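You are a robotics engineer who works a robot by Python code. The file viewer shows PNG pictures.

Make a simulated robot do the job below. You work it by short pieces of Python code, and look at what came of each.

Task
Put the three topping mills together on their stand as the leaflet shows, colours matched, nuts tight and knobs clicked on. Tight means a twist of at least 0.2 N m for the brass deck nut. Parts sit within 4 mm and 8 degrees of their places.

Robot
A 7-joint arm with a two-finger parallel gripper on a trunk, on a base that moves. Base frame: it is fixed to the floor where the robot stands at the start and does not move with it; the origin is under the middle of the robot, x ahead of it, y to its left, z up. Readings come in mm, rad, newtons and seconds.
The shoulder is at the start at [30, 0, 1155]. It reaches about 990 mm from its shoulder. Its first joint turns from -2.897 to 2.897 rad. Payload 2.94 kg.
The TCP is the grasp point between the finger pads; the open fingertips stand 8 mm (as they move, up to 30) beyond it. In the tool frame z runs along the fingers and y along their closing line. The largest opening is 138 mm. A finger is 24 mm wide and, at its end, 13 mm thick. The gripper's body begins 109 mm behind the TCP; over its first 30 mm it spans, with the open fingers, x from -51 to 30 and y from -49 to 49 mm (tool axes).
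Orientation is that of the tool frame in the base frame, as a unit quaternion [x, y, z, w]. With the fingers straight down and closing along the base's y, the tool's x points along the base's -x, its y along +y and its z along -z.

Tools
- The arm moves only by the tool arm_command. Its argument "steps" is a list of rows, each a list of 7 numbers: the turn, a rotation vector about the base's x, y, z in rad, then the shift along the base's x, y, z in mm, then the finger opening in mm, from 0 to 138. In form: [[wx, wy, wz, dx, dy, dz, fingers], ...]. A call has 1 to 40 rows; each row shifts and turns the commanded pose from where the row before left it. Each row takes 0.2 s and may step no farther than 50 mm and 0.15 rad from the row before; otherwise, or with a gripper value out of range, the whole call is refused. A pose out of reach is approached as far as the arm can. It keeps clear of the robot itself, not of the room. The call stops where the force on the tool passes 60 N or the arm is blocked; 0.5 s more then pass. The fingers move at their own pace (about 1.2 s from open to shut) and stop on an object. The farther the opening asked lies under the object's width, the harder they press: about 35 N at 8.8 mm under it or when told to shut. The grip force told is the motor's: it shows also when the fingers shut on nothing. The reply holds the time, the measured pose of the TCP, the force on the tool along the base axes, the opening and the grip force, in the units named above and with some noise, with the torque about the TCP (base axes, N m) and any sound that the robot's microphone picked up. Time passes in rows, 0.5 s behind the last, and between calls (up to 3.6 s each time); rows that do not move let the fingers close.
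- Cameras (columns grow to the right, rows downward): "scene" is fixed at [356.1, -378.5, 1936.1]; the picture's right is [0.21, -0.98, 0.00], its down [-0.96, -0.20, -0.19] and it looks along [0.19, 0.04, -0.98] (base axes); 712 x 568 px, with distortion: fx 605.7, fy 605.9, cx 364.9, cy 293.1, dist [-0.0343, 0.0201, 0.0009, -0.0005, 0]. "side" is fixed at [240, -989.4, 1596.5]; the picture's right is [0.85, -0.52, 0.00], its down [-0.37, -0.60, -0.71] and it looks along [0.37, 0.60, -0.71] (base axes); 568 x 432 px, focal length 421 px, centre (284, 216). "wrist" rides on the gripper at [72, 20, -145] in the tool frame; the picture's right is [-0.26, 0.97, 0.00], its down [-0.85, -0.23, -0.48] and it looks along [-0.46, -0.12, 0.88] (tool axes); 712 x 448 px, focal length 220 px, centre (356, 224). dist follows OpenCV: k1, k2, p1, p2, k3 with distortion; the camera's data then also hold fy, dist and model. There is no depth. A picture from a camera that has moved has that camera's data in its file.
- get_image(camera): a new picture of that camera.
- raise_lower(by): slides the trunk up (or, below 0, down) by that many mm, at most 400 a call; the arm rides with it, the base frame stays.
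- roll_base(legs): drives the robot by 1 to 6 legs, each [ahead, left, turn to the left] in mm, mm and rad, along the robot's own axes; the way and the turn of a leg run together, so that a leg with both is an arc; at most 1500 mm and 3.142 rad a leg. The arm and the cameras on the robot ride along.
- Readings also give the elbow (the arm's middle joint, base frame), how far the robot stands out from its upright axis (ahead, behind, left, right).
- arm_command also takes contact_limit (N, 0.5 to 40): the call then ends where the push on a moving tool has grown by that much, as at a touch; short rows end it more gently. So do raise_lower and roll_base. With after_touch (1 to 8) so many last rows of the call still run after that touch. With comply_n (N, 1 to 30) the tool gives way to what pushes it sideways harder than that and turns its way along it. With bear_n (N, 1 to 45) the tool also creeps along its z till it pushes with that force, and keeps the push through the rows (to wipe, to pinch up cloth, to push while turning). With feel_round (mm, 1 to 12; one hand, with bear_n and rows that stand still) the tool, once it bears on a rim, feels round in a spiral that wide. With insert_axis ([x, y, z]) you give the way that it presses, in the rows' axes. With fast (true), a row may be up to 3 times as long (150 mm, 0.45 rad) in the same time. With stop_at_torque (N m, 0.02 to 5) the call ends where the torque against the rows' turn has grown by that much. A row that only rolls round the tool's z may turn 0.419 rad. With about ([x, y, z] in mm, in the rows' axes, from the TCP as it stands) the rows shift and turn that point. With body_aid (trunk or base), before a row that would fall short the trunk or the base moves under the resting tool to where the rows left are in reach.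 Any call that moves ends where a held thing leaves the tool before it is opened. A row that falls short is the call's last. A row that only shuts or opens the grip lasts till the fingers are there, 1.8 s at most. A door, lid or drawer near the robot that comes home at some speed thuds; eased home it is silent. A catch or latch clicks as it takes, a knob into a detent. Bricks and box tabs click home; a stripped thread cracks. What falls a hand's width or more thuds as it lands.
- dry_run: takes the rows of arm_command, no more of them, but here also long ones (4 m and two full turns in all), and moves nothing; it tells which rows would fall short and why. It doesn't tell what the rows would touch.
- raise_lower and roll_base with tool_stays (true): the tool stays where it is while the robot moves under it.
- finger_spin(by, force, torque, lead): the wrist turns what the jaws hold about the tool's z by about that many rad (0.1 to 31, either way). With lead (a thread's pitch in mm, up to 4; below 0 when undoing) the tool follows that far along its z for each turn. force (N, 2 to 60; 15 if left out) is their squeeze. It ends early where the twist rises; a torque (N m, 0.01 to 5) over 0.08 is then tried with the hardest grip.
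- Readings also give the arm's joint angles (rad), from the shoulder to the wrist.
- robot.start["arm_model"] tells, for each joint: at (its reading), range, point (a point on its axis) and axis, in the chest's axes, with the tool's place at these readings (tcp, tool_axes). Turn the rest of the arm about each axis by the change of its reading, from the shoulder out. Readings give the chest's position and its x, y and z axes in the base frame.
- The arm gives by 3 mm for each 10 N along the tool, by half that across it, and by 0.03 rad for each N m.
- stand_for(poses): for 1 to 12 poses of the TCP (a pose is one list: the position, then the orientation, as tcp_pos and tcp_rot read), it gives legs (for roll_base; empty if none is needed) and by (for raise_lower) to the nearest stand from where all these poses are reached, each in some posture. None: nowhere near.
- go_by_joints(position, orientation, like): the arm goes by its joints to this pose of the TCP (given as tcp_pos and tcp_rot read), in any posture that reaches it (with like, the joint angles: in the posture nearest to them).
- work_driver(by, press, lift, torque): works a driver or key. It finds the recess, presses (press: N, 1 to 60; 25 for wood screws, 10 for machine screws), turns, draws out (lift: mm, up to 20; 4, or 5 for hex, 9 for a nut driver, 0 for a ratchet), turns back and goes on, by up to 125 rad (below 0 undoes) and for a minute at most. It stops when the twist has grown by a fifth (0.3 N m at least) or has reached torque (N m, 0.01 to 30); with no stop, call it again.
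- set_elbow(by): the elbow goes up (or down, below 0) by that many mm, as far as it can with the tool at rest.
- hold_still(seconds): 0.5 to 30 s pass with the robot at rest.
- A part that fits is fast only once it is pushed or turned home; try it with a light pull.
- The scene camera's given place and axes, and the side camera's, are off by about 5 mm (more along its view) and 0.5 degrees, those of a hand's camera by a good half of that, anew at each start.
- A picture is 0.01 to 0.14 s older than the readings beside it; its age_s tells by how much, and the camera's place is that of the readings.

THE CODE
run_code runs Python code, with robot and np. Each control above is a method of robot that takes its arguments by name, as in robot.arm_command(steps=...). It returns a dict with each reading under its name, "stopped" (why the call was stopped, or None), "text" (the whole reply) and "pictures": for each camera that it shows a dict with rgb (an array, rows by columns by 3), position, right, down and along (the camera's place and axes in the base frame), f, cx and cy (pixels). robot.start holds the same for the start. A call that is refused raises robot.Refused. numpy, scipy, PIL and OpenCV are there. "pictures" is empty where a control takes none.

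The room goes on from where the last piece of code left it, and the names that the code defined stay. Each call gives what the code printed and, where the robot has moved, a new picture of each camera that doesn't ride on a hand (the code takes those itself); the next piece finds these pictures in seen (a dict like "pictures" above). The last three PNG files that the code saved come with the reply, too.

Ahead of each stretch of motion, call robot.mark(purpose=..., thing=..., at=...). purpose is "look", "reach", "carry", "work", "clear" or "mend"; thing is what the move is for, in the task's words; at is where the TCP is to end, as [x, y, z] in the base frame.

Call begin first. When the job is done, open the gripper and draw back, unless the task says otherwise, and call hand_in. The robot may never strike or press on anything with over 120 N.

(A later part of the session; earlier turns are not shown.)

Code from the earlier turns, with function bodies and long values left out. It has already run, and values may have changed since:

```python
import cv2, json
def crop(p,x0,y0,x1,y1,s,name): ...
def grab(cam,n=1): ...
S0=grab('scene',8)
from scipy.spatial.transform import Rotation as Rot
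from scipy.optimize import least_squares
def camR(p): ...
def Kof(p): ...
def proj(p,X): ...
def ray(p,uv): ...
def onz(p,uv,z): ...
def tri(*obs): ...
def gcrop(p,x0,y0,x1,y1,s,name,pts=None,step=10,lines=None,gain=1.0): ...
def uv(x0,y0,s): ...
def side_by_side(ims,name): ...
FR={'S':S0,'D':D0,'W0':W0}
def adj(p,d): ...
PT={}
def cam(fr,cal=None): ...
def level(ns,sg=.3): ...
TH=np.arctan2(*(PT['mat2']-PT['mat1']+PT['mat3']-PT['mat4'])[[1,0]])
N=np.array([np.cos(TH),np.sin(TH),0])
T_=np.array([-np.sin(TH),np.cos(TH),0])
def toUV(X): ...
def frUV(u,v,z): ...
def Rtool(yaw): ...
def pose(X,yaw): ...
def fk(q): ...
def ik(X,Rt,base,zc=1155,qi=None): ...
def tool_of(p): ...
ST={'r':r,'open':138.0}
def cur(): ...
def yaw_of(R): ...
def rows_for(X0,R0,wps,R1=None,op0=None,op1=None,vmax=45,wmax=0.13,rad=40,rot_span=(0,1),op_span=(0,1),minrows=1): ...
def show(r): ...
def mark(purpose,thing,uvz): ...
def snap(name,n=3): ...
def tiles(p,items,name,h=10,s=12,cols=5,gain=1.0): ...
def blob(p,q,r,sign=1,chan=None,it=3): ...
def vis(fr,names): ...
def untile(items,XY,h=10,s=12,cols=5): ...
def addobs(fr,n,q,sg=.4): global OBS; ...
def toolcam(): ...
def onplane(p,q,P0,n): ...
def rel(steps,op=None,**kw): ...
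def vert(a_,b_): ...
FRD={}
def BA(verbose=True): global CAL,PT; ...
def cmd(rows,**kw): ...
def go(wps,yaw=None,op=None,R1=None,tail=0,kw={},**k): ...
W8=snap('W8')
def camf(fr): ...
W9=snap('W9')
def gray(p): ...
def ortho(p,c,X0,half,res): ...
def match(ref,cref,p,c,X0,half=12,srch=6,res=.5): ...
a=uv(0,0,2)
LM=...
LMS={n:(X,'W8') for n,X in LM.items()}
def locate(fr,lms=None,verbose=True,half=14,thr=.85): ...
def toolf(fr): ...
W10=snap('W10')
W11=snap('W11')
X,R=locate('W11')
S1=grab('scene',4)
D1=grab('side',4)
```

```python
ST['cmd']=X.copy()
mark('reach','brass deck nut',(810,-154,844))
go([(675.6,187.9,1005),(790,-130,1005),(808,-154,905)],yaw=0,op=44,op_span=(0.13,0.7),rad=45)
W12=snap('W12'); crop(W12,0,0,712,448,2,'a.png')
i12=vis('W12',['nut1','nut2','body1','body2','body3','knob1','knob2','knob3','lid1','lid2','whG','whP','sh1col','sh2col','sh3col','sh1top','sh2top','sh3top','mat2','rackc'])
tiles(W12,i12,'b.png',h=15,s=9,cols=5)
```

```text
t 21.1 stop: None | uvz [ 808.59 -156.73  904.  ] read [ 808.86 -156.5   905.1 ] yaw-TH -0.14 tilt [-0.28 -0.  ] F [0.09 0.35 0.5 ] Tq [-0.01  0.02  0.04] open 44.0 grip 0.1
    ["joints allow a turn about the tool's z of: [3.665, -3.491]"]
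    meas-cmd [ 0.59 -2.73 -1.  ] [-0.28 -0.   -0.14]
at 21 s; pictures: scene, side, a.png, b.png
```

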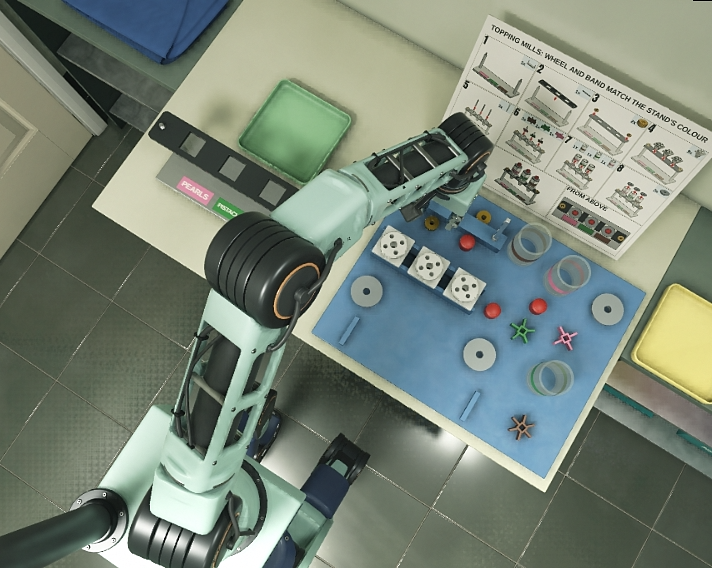

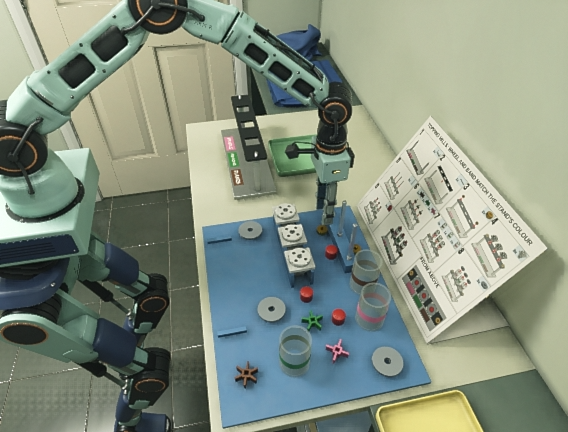

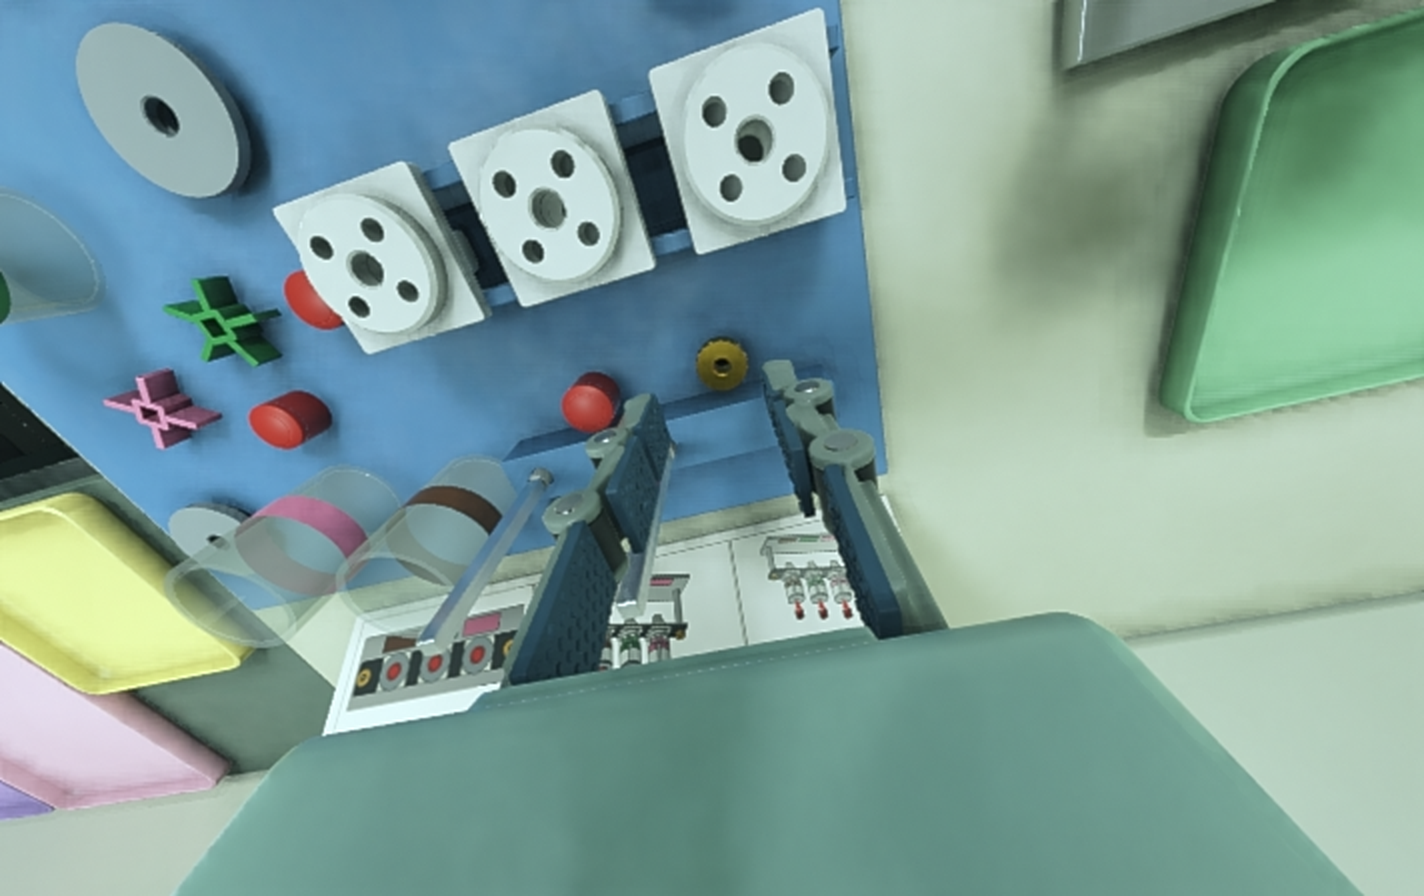

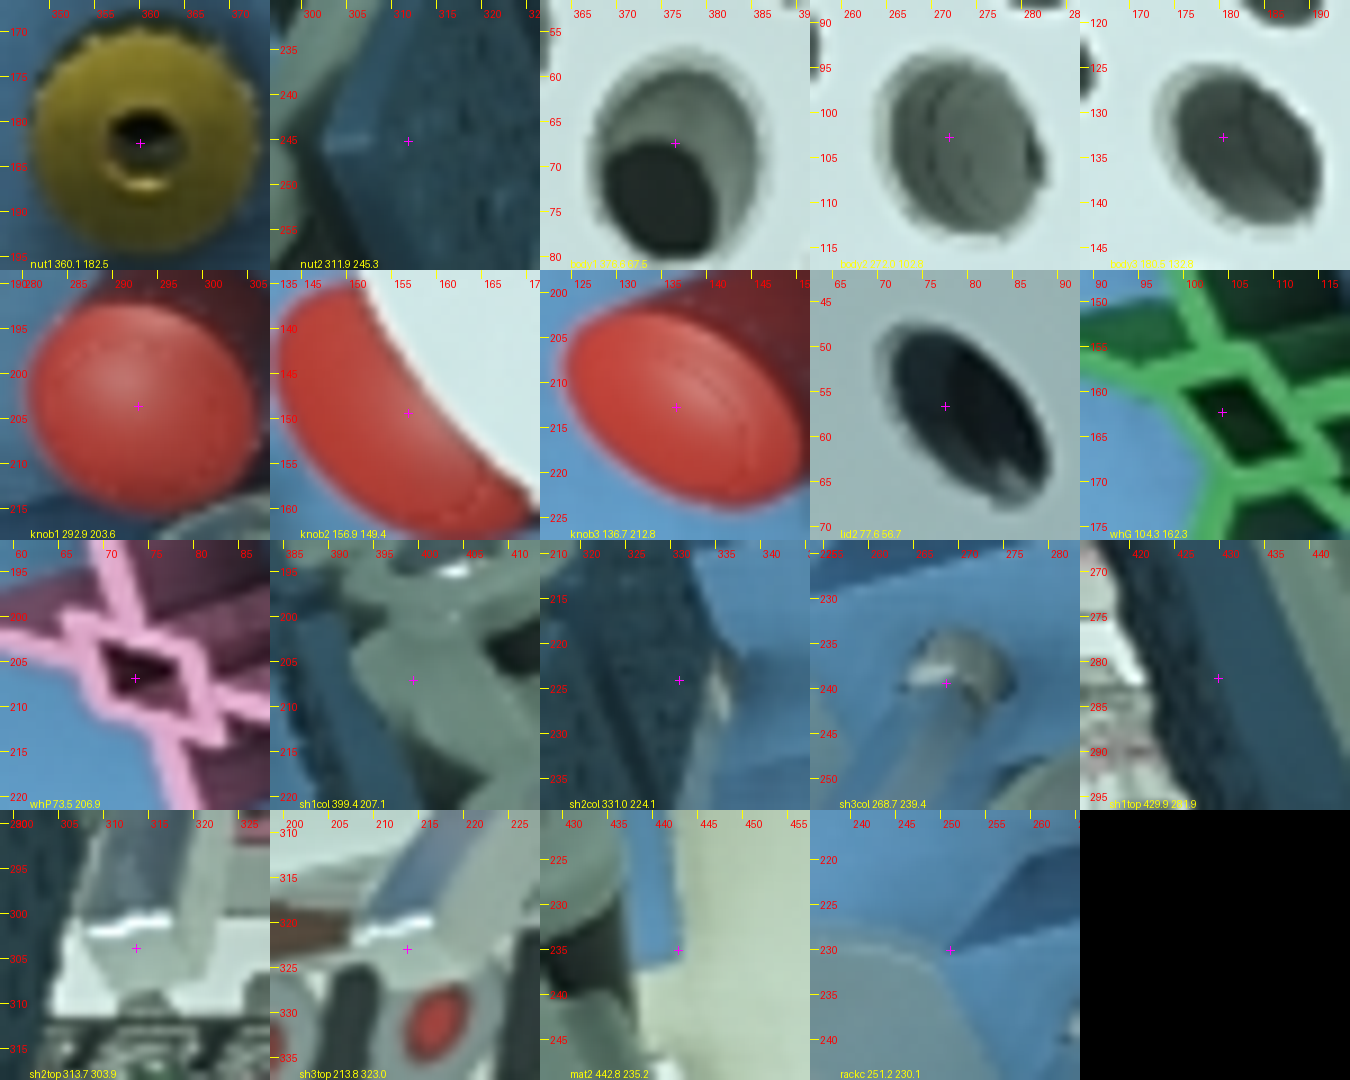

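```python
for XY,sg in [((145,141),.3),((679,155),.4),((960,146),.4),((1238,145),.4),((143,407),.8),((685,408),.8),((963,416),.5),((1240,419),.4),((143,680),.4),((143,963),.6),((402,957),.6),((682,961),.5),((957,951),.6)]:
    addobs('W12',*untile(i12,XY,h=15,s=9,cols=5),sg)
a=uv(0,0,2)
for n,q in dict(body3c2=(273.5,208),body3c1=(404,161),body3c3=(369,353.5),body3c4=(487,319)).items(): addobs('W12',n,a(*q),.6)
FP=[.9,.9,.9,.002,.002,.002]
BA()
for n,X in PT.items(): print(n,toUV(X))
X,R=toolf('W12'); print(toUV(X))
gcrop(W12,290,150,440,270,8,'a.png',gain=1.4)
gcrop(W12,120,0,440,190,4,'b.png')
```

```text
S rms 0.22 [('st_c1', array([-0.6,  0.9]))]
D rms 0.21 []
W0 rms 0.48 [('st_c3', array([0.6, 2.1]))]
W1 rms 0.21 []
W2 rms 0.26 []
W3 rms 0.17 []
W7 rms 0.17 []
W8 rms 0.24 []
W12 rms 0.16 []
S [-2.35  3.78  2.61] [0.68 0.53 0.32]
D [-1.68 -0.93  0.48] [ 0.09 -0.54  0.24]
W [0.56 2.79 1.1 ] [0.08 0.18 0.17]
W0 [ 0.31  0.21 -1.27] [ 0.09 -0.02  0.02]
W1 [0.12 0.11 0.16] [-0.04 -0.03 -0.03]
W12 [-0.21 -0.16 -0.17] [-0.03  0.04  0.02]
W2 [ 0.17 -0.03  0.15] [-0.02 -0.01  0.04]
W3 [-0.15  0.05  1.47] [ 0.01  0.01 -0.  ]
W7 [-0.06  0.24 -0.21] [ 0.01  0.06 -0.01]
W8 [-0.09 -0.16  0.14] [-0.   -0.02 -0.  ]
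body1 [ 722.39 -119.17  873.25]
body2 [ 722.82 -194.27  873.23]
body3 [ 722.75 -269.26  873.18]
body3c1 [ 694.42 -240.62  862.79]
body3c2 [ 694.32 -298.14  862.1 ]
body3c3 [ 752.11 -297.82  862.25]
body3c4 [ 752.59 -240.24  862.67]
lid1 [ 632.16 -117.98  819.79]
lid2 [ 642.58 -356.57  819.81]
lid3 [ 842.29 -517.16  819.83]
nut1 [ 810.11 -152.99  822.57]
nut2 [ 872.83 -231.35  822.8 ]
sh1top [ 842.91 -118.79  948.6 ]
sh2top [ 843.17 -194.07  948.62]
sh3top [ 842.73 -269.16  948.65]
sh1col [ 842.17 -119.01  838.54]
sh2col [ 842.26 -194.29  839.77]
sh3col [ 842.8  -268.96  839.6 ]
knob1 [ 812.15 -229.11  829.65]
knob2 [ 725.16 -335.25  828.31]
knob3 [ 777.17 -403.85  828.79]
st_c1 [605.71 354.31 812.69]
st_c2 [724.43 354.12 812.7 ]
st_c3 [725.47  19.83 812.69]
st_c4 [608.32  19.53 812.69]
postLtop [674.33 337.58 940.99]
postRtop [677.28  37.36 940.99]
postLsh [674.34 337.59 924.8 ]
postRsh [677.29  37.36 924.8 ]
deckh1 [ 552.76 -109.31  825.22]
deckh2 [ 553.64 -409.36  825.18]
mat1 [513.87 -70.34 806.05]
mat2 [911.95 -69.25 806.09]
mat3 [ 913.48 -567.68  806.02]
mat4 [ 515.26 -568.84  806.07]
whG [ 721.71 -401.38  822.74]
whP [ 752.96 -476.26  822.82]
whB [ 569.74 -487.34  823.18]
tubeB [ 856.81 -328.45  897.81]
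tubeP [ 844.41 -415.29  895.67]
tubeG [ 664.96 -478.29  895.97]
rackc [ 829.17 -286.8   833.06]
[ 808.21 -156.97  904.05]
at 21 s; pictures: a.png, b.png
```

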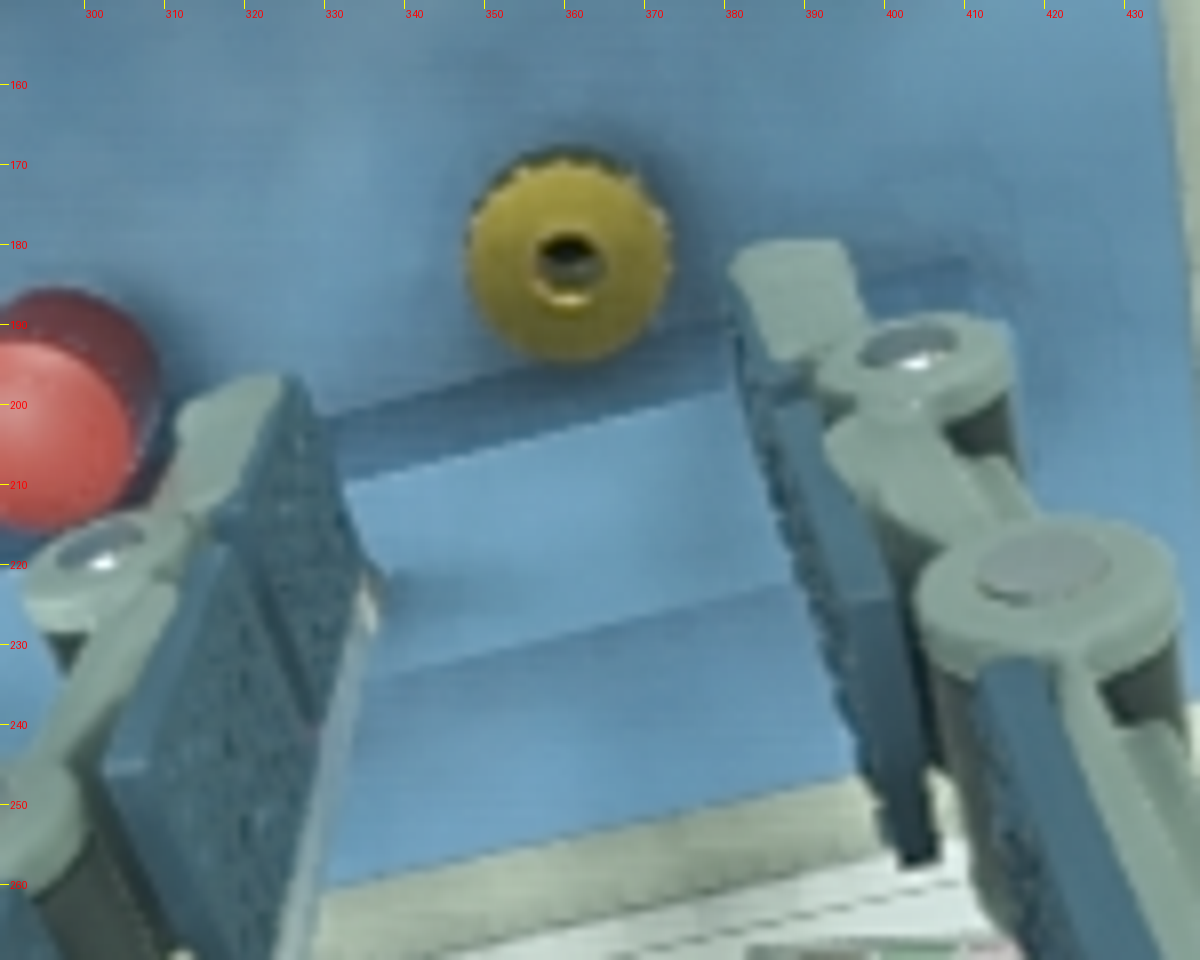

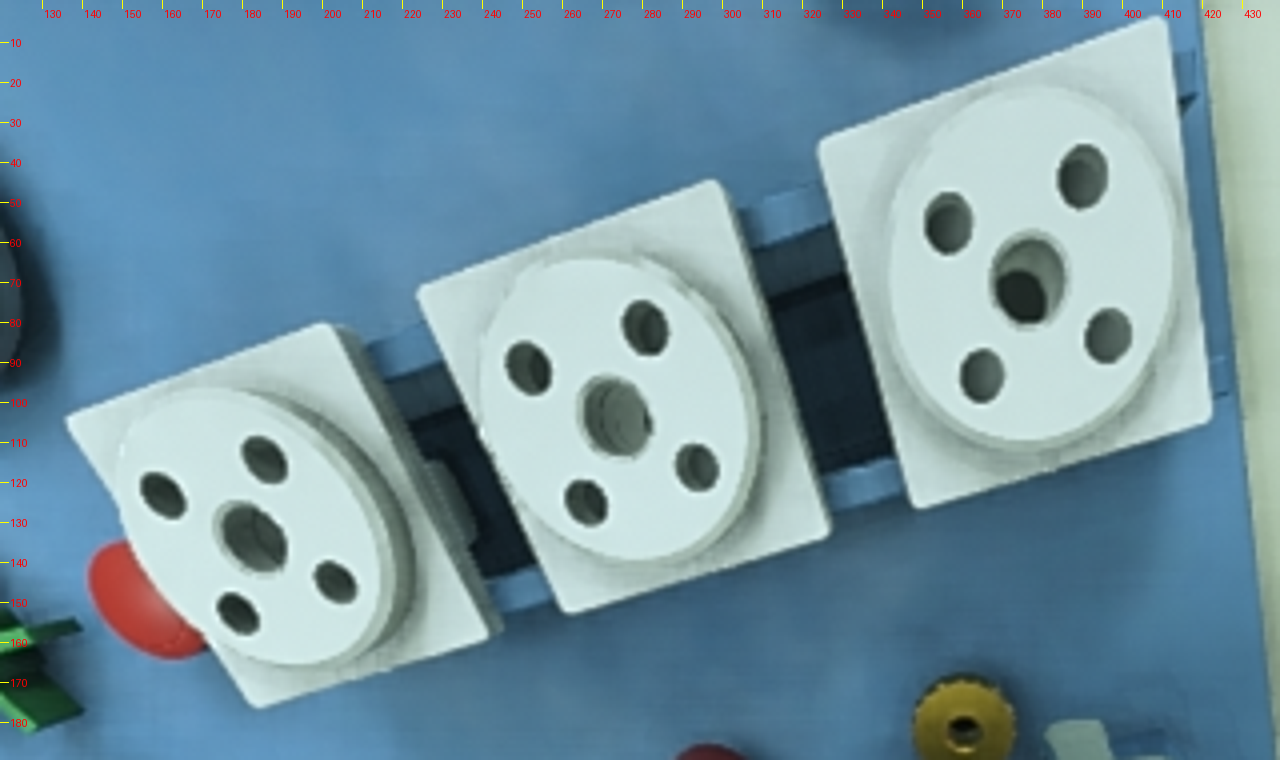

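```python
tc=toolcam(); a=uv(290,150,8)
print(onplane(tc,a(288,376),[0,-22,0],[0,1,0]),onplane(tc,a(367,566),[0,-22,0],[0,1,0]),onplane(tc,a(728,268),[12,0,0],[1,0,0]))
print('nut dia',np.linalg.norm(onz(camf('W12'),a(466,262),822.6)-onz(camf('W12'),a(672,258),822.6)))
LMS.update({n:(PT[n],'W12') for n in ['body1','body2','body3','lid2','whG','whP','mat2','rackc','nut1']})
for n in ['lid1','mat1','st_c1','st_c4']: LMS[n]=(PT[n],'W8')
a=uv(0,0,2)
for n,q in dict(fl1=(512,262),fl2=(607,240),pi1=(632,232),pi2=(735,203),pe1=(760,192),pe2=(868,158)).items(): LMS[n]=(onz(camf('W8'),a(*q),812.7),'W8')
ST['cmd']=X.copy(); ST['cmdR']=R.copy()
go([(810.1,-153,880),(810.1,-153,856)],yaw=0,vmax=20,rad=10)
snap('W13'); X,R=locate('W13'); print(R.T@(PT['nut1']-X))
crop(FR['W13'],0,0,712,448,2,'a.png')
```

```text
[ 12.68 -22.    21.78] [-12.3  -22.    26.43] [12.   23.45 22.3 ]
nut dia 27.39913725329512
t 22.4 stop: None | uvz [ 809.12 -151.77  857.69] read [ 809.81 -151.48  855.9 ] yaw-TH -0.11 tilt [-0.36  0.03] F [0.  0.  0.4] Tq [0.   0.02 0.  ] open 44.0 grip 0.1
    ["joints allow a turn about the tool's z of: [3.665, -3.491]"]
    meas-cmd [-0.98  1.23  1.69] [-0.36  0.03 -0.11]
W13 located [ 809.49 -151.38  855.79] yaw -0.15 tilt [-0.33  0.05] n 6 rms 0.28
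[-0.66 -1.42 33.23]
at 23 s; pictures: scene, side, a.png
```

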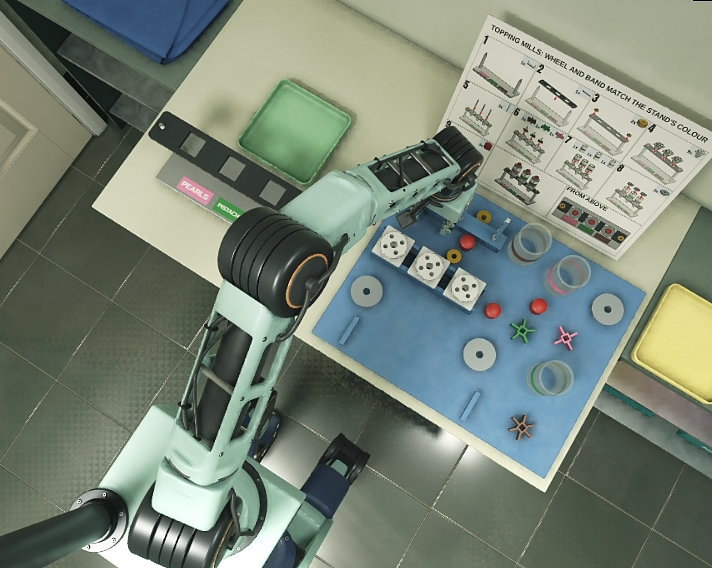

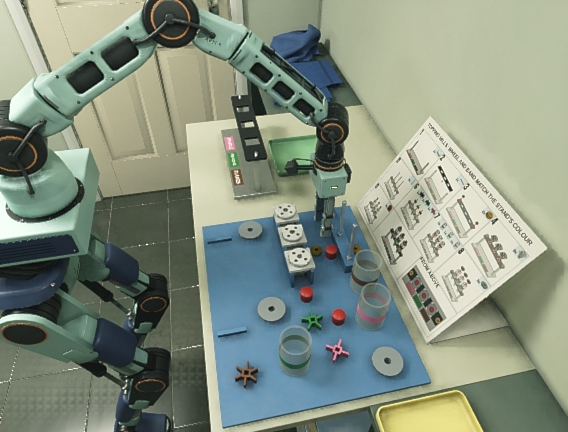

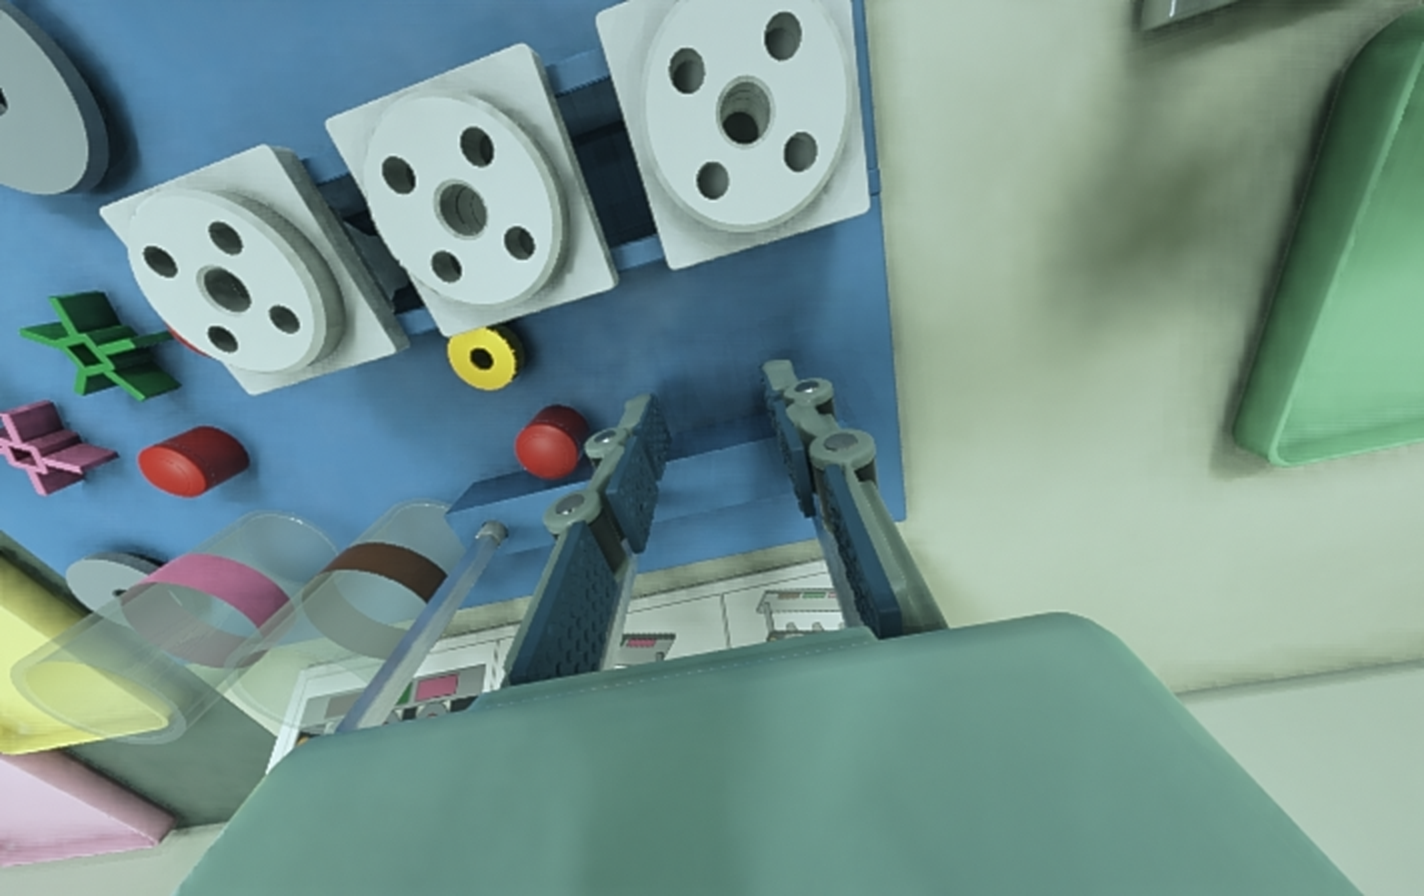

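```python
print(ST['r']['text'])
S2=grab('scene',4);D2=grab('side',4); FR['S2']=S2;FR['D2']=D2
W13=FR['W13']
del LMS['nut1']
q=blob(W13,(240.5,178.5),9); qs=blob(S2,(454,256),4); print(q,qs)
Xn,e=tri((camf('W13'),q),(cam('S2'),qs)); print(toUV(Xn),e, toUV(onz(camf('W13'),q,822.6)),toUV(onz(cam('S2'),qs,822.6)))
side_by_side([gcrop(W13,200,140,310,250,6,None),gcrop(S2,425,220,490,290,9,None)],'a.png'); gcrop(D2,280,200,370,290,9,'b.png')
d=np.abs(S2['f32']-S0['f32']).mean(2); crop(np.clip(d*3,0,255).astype(np.uint8),300,150,660,490,2.5,'c.png')
```

```text
time: 22.4
tcp_pos: [710.0, -417.9, 855.9]
tcp_rot: [0.174, 0.985, -0.003, -0.002]
ft_force: [0.0, 0.0, 0.4]
torque: [0.01, 0.02, 0.0]
opening: 44.0
grip_force: 0.1
joint angles: [-0.182, 0.986, -0.384, 1.353, 0.407, 0.881, -0.302]
elbow: [474.6, -251.7, 1325.3]
joints allow a turn about the tool's z of: [3.665, -3.491]
trunk travel left (down, up): [-374.0, 80.0]
robot x, y, heading: [132.2, -175.0, -0.344]
stands out: [676.0, 283.0, 283.0, 283.0]
chest position: [133.9, -175.6, 1152.6]
chest axes: [[0.9409, -0.3387, 0.0], [0.3387, 0.9409, 0.0001], [0.0, -0.0001, 1.0]]
[240.31 179.  ] [453.66 255.79]
[ 765.04 -222.14  853.61] [array([0.58, 3.56]), array([-0.92,  0.97])] [ 767.27 -240.3   822.6 ] [ 776.36 -222.29  822.6 ]
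at 23 s; pictures: a.png, b.png, c.png
```

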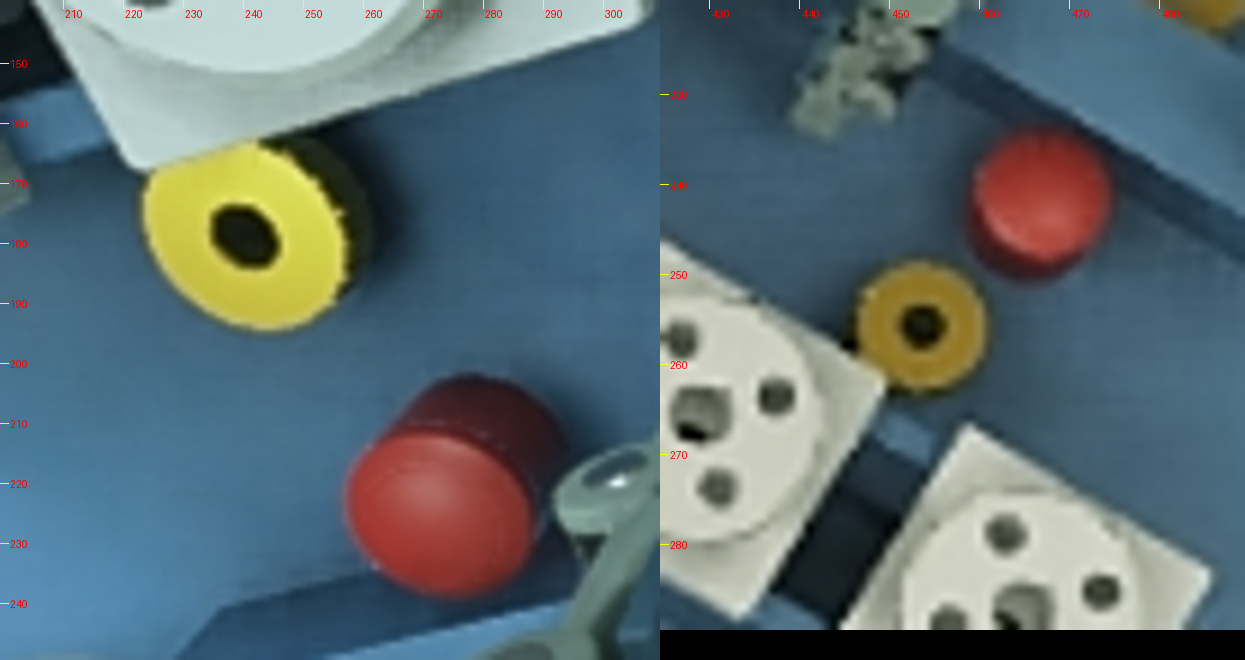

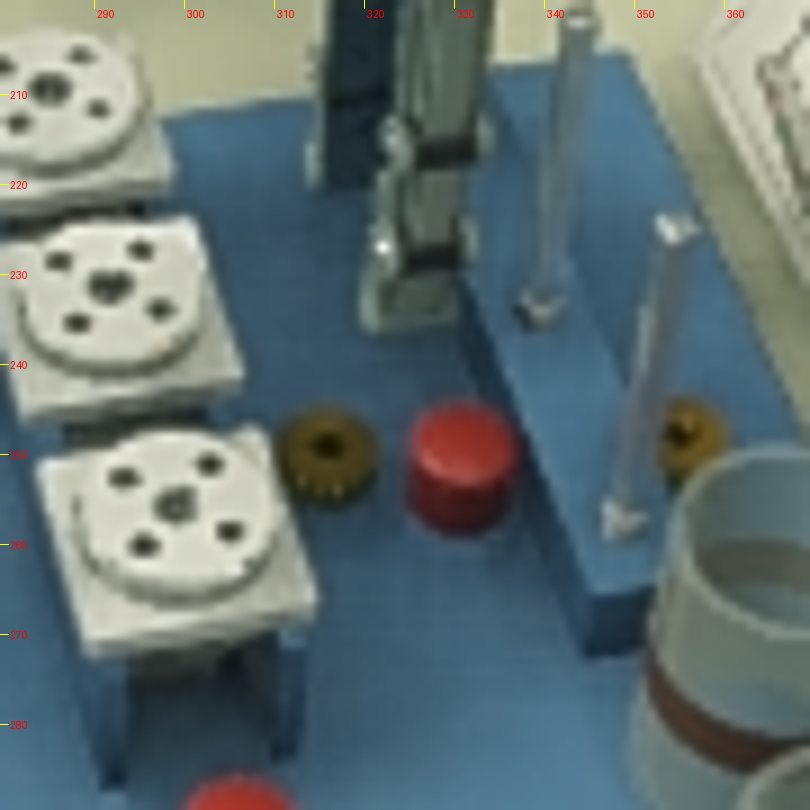

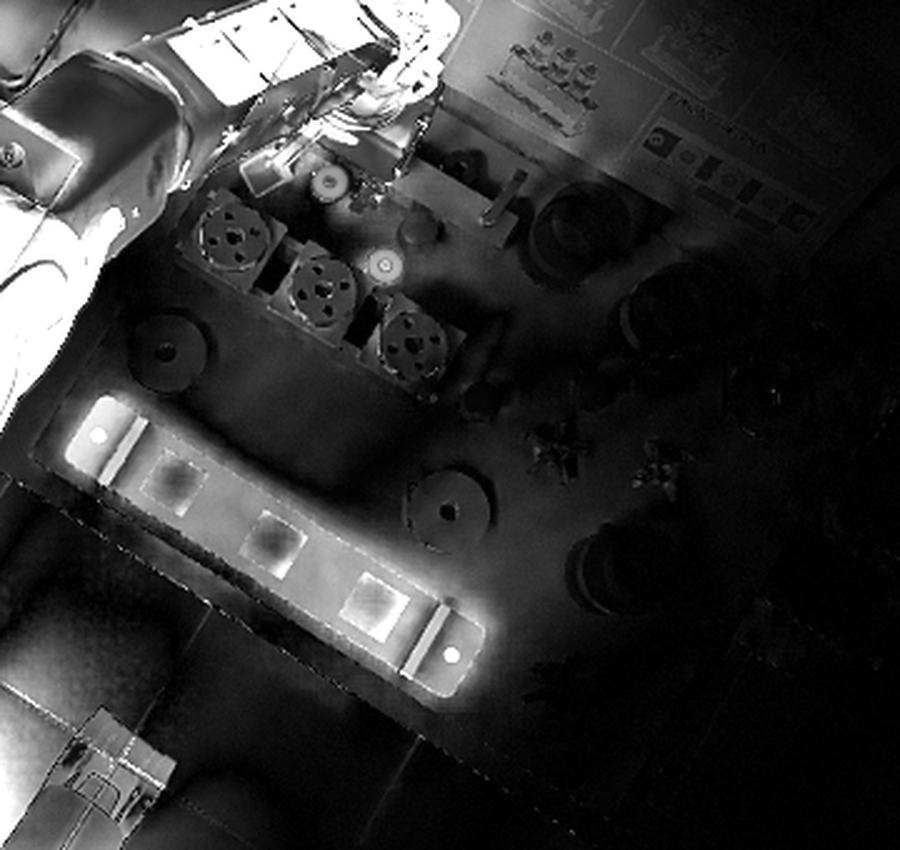

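```python
W14=snap('W14'); X,R=locate('W14'); crop(W14,0,0,712,448,2,'a.png')
S2=grab('scene',4);D2=grab('side',4); FR['S2']=S2;FR['D2']=D2
qs=blob(S2,(454,256),4); qd=blob(D2,(316,249),3.5,chan=[1,1,0]); print(qs,qd)
Xn,e=tri((cam('S2'),qs),(cam('D2'),qd)); print(toUV(Xn),e, proj(camf('W14'),Xn))
```

```text
W14 located [ 809.47 -151.38  855.72] yaw -0.14 tilt [-0.33  0.07] n 6 rms 0.27
[453.66 255.8 ] [316.04 249.15]
[ 776.1  -222.36  828.31] [array([ 0.37, -0.6 ]), array([-0.52,  0.18])] [[261.96 185.68]]
at 23 s; pictures: a.png
```

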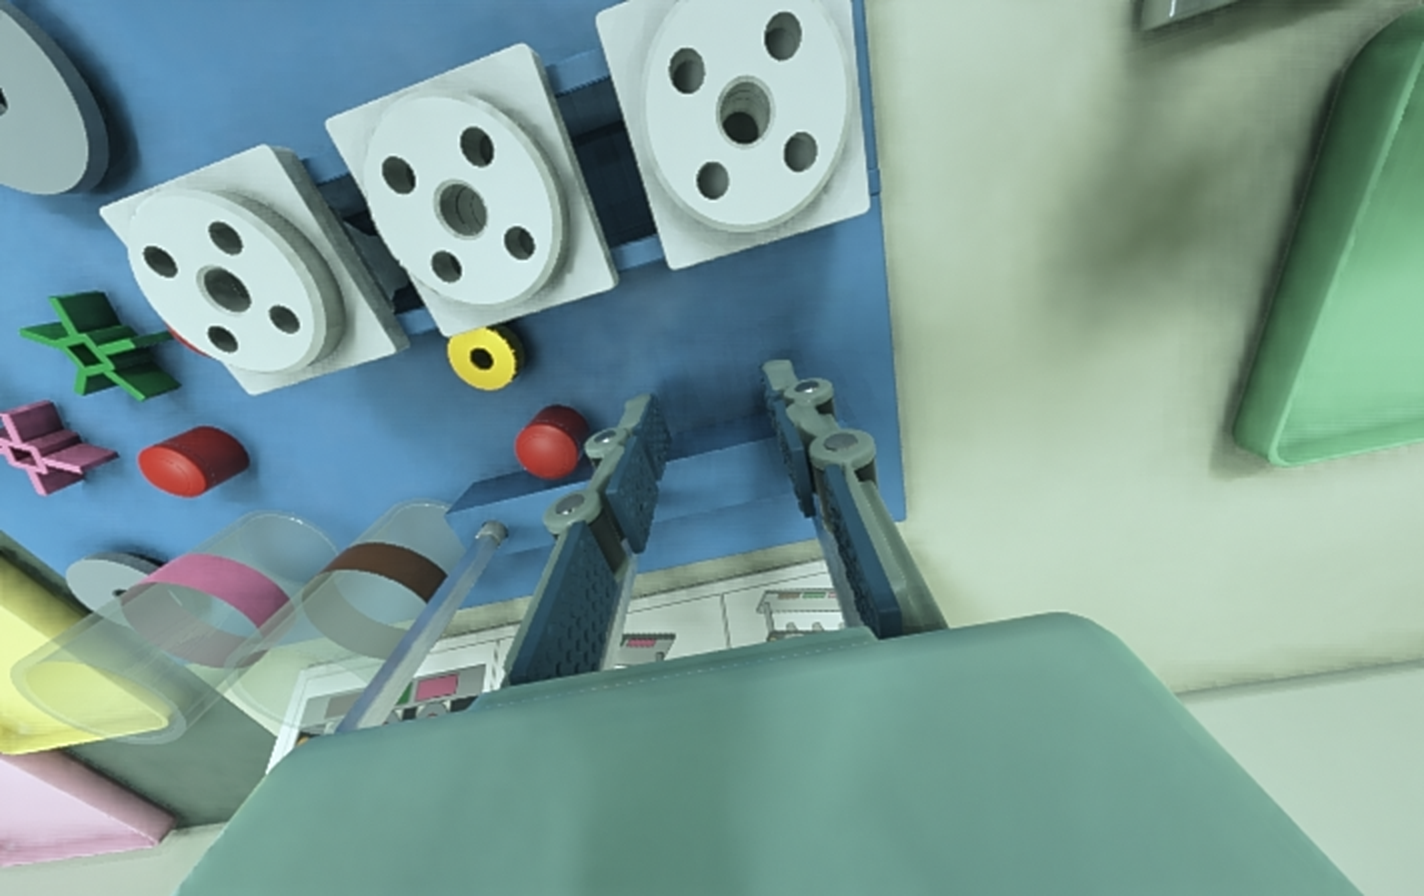

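```python
r=robot.hold_still(seconds=1.0); show(r)
W14=snap('W14'); X,R=locate('W14'); crop(W14,0,0,712,448,2,'a.png')
S2=grab('scene',4);D2=grab('side',4); FR['S2']=S2;FR['D2']=D2
side_by_side([gcrop(S2,400,190,540,330,5,None),gcrop(D2,260,190,400,330,5,None)],'b.png')
```

```text
t 23.6 stop: None | uvz [ 808.97 -151.72  857.79] read [ 809.62 -151.23  855.9 ] yaw-TH -0.10 tilt [-0.36  0.04] F [ 0.47  0.17 -0.2 ] Tq [0.03 0.   0.  ] open 44.0 grip 0.1
    ['mean force: [0.26, -0.14, 0.07]']
W14 located [ 809.4  -151.36  855.86] yaw -0.14 tilt [-0.34  0.07] n 6 rms 0.30
at 24 s; pictures: scene, side, a.png, b.png
```

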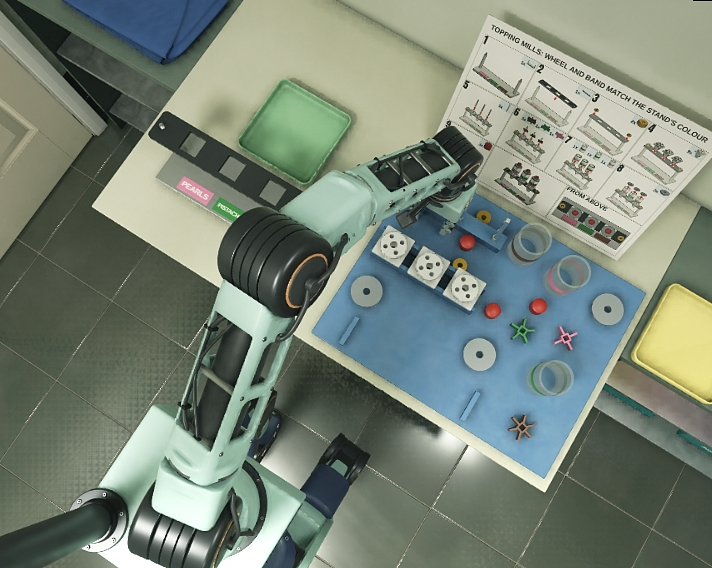

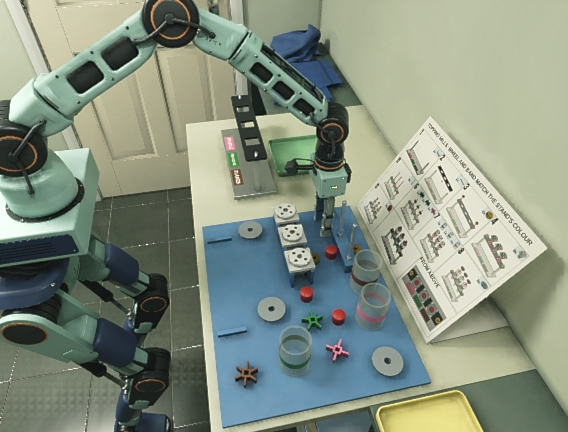

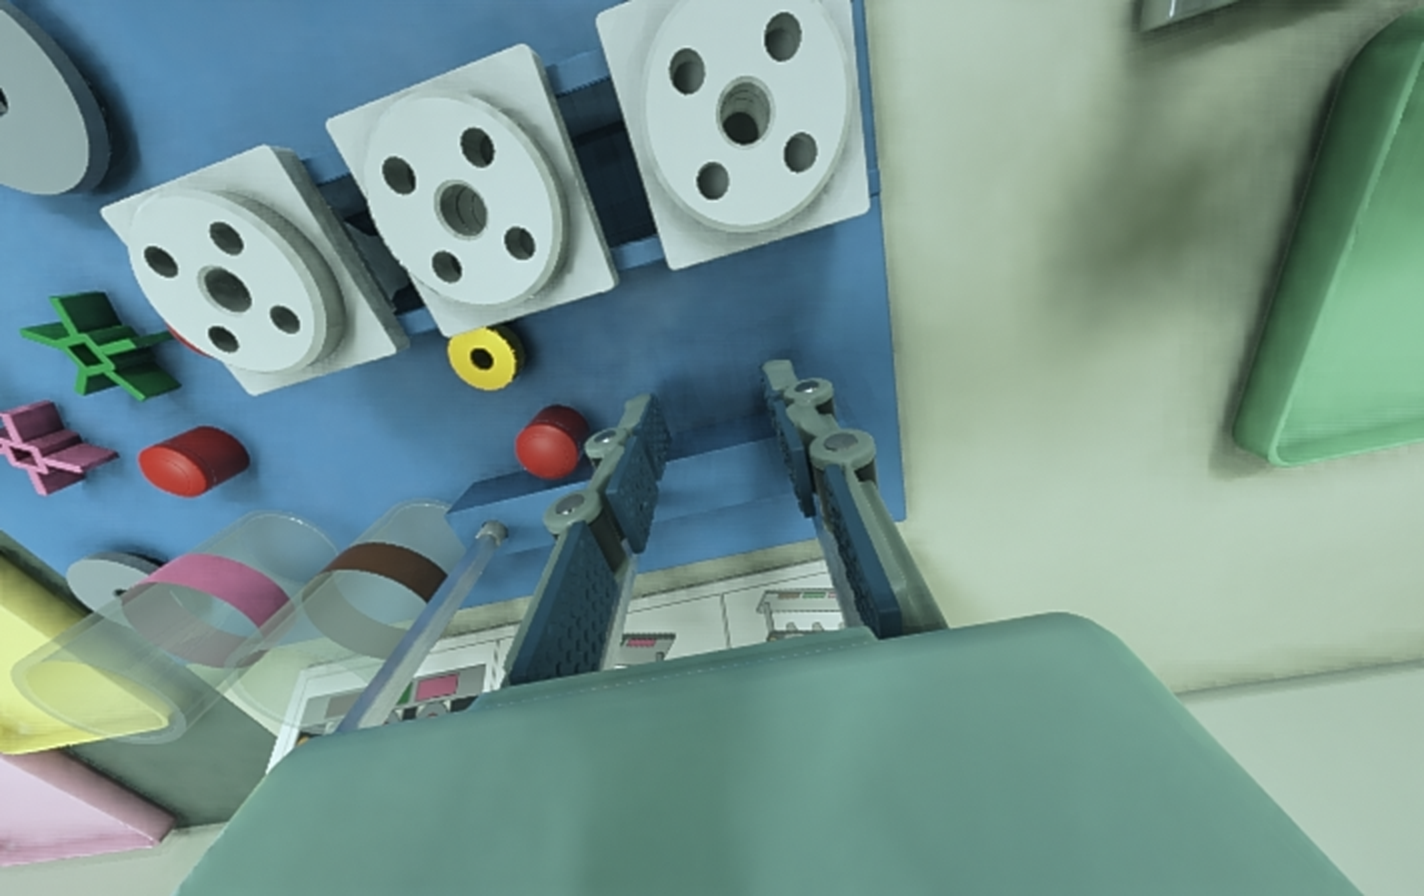

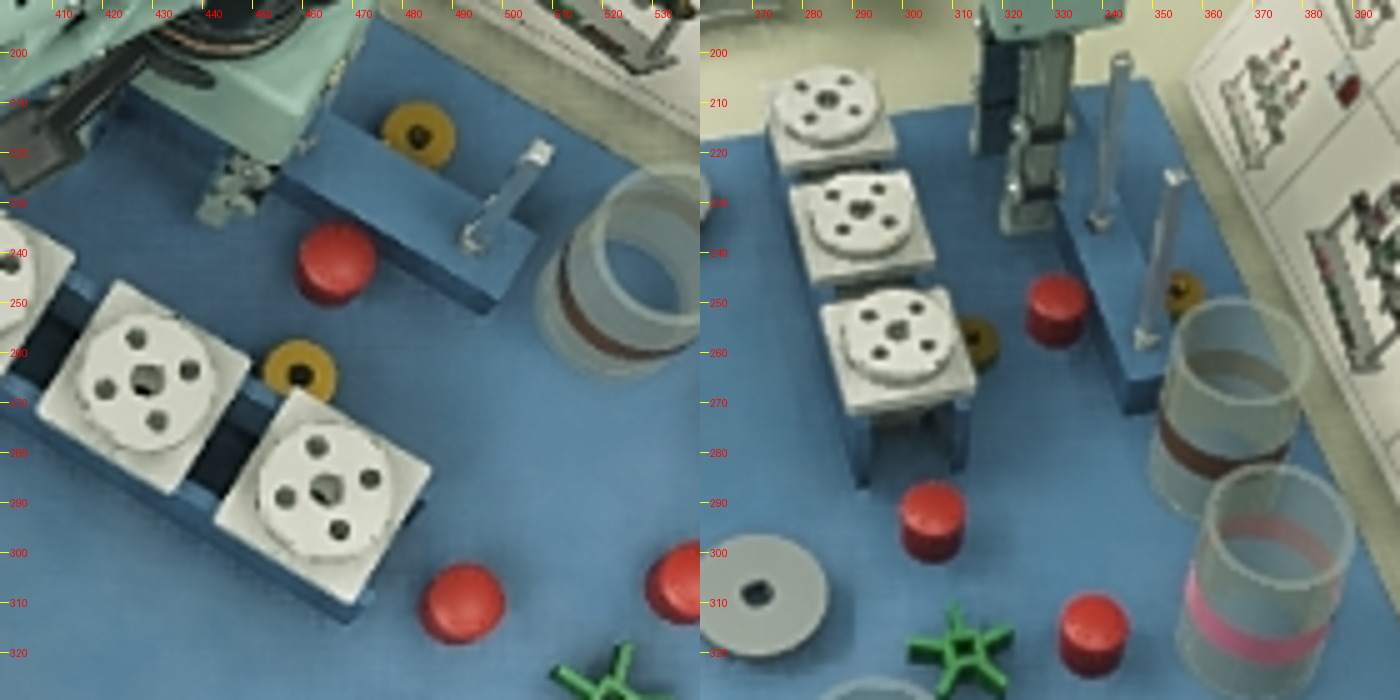

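```python
q=blob(W14,(240.5,178.5),9); PT['nut1b']=onz(camf('W14'),q,822.6); print(toUV(PT['nut1b']), toUV(onz(cam('S2'),(459.5,264.3),822.6)))
mark('mend','brass deck nut',(770,-240.3,839))
ST['cmd']=X.copy(); ST['cmdR']=R.copy()
go([(804,-165,885),(774,-236,885),(771.5,-240.3,862)],yaw=0,rad=20,vmax=30)
snap('W15'); X,R=locate('W15'); print(R.T@(PT['nut1b']-X))
crop(FR['W15'],0,0,712,448,2,'a.png')
```

```text
[ 767.25 -240.28  822.6 ] [ 768.05 -239.98  822.6 ]
t 25.4 stop: None | uvz [ 772.32 -240.05  862.6 ] read [ 772.61 -241.5   861.8 ] yaw-TH -0.09 tilt [0.24 0.1 ] F [-0.38  0.18  0.8 ] Tq [-0.01  0.02  0.  ] open 44.0 grip 0.1
    ["joints allow a turn about the tool's z of: [3.84, -3.316]"]
    meas-cmd [0.82 0.25 0.6 ] [ 0.24  0.1  -0.09]
W15 located [ 772.27 -240.35  861.78] yaw -0.08 tilt [0.18 0.16] n 6 rms 0.09
[ 4.92 -0.06 39.19]
at 25 s; pictures: scene, side, a.png
```

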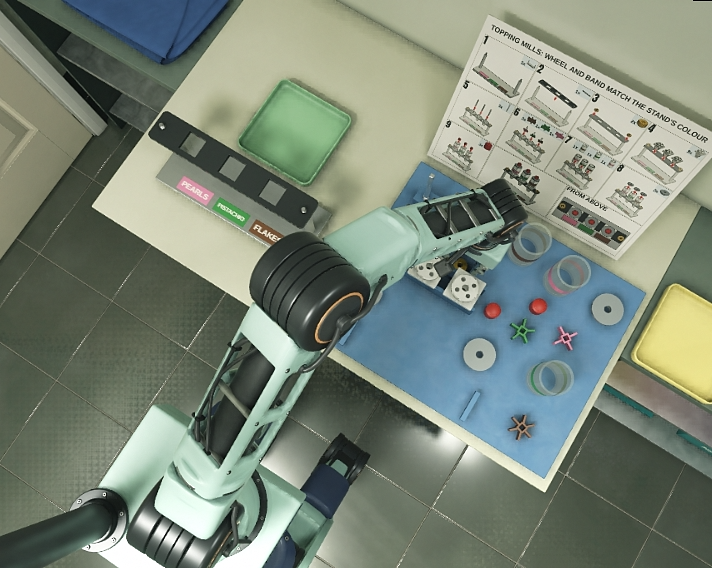

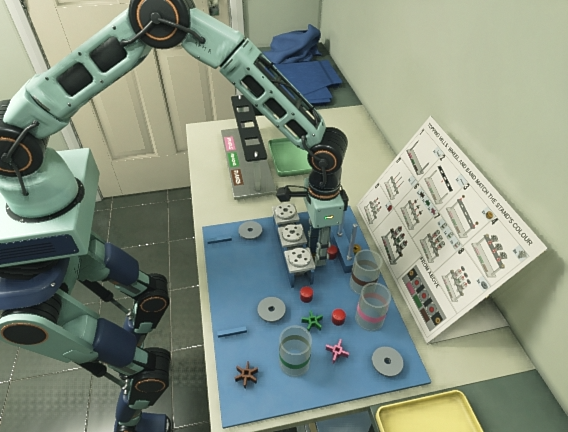

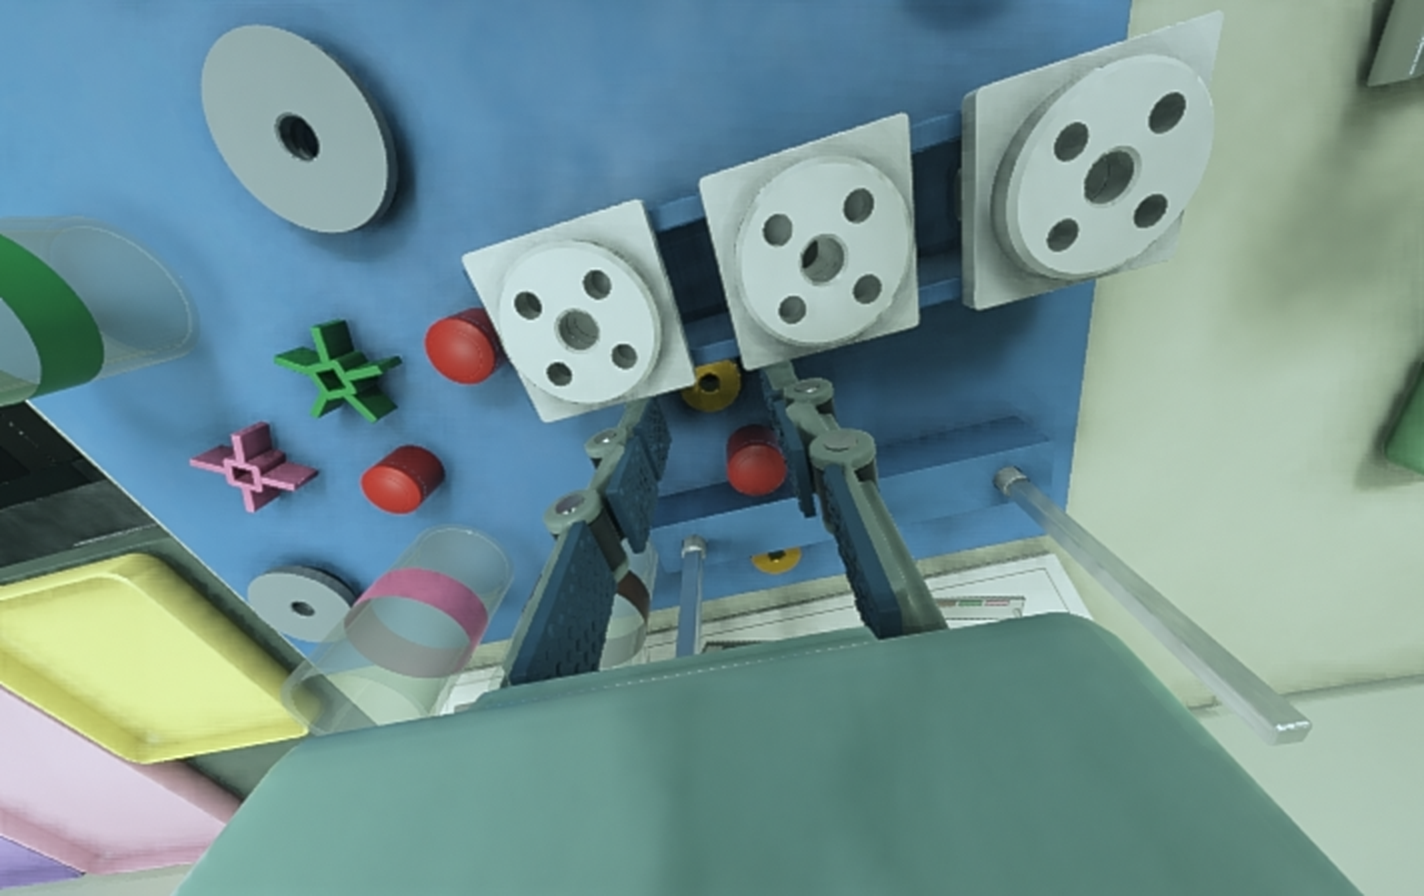

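```python
ST['cmd']=X.copy(); ST['cmdR']=R.copy()
r=go([(770.0,-240.3,839)],vmax=8,kw=dict(contact_limit=5))
if r['stopped'] is None:
    rel([(0,0,0)],op=17)
snap('W16'); X,R=locate('W16'); print(R.T@(PT['nut1b']-X))
gcrop(FR['W16'],290,150,440,270,8,'a.png',gain=1.4)
```

```text
t 26.8 stop: None | uvz [ 769.85 -241.24  839.06] read [ 770.07 -240.93  837.2 ] yaw-TH -0.08 tilt [-0.06  0.13] F [0.65 0.55 0.3 ] Tq [0.01 0.   0.01] open 44.0 grip 0.1
    ["joints allow a turn about the tool's z of: [3.84, -3.491]"]
    meas-cmd [-0.15 -0.94  0.06] [-0.24 -0.03  0.01]
t 27.6 stop: None | uvz [ 768.26 -241.46  839.24] read [ 769.94 -239.7   837.3 ] yaw-TH -0.10 tilt [0.06 0.19] F [ 0.51 -0.24  0.1 ] Tq [-0.03  0.01  0.05] open 26.5 grip 28.5
    ['mean force: [0.13, -0.14, -0.2]', "joints allow a turn about the tool's z of: [3.84, -3.491]"]
    meas-cmd [-1.74 -1.16  0.24] [-0.12  0.03 -0.02]
W16 located [ 769.39 -240.38  838.99] yaw -0.08 tilt [0.12 0.18] n 6 rms 0.10
[ 2.08  0.06 16.39]
at 28 s; pictures: scene, side, a.png
```

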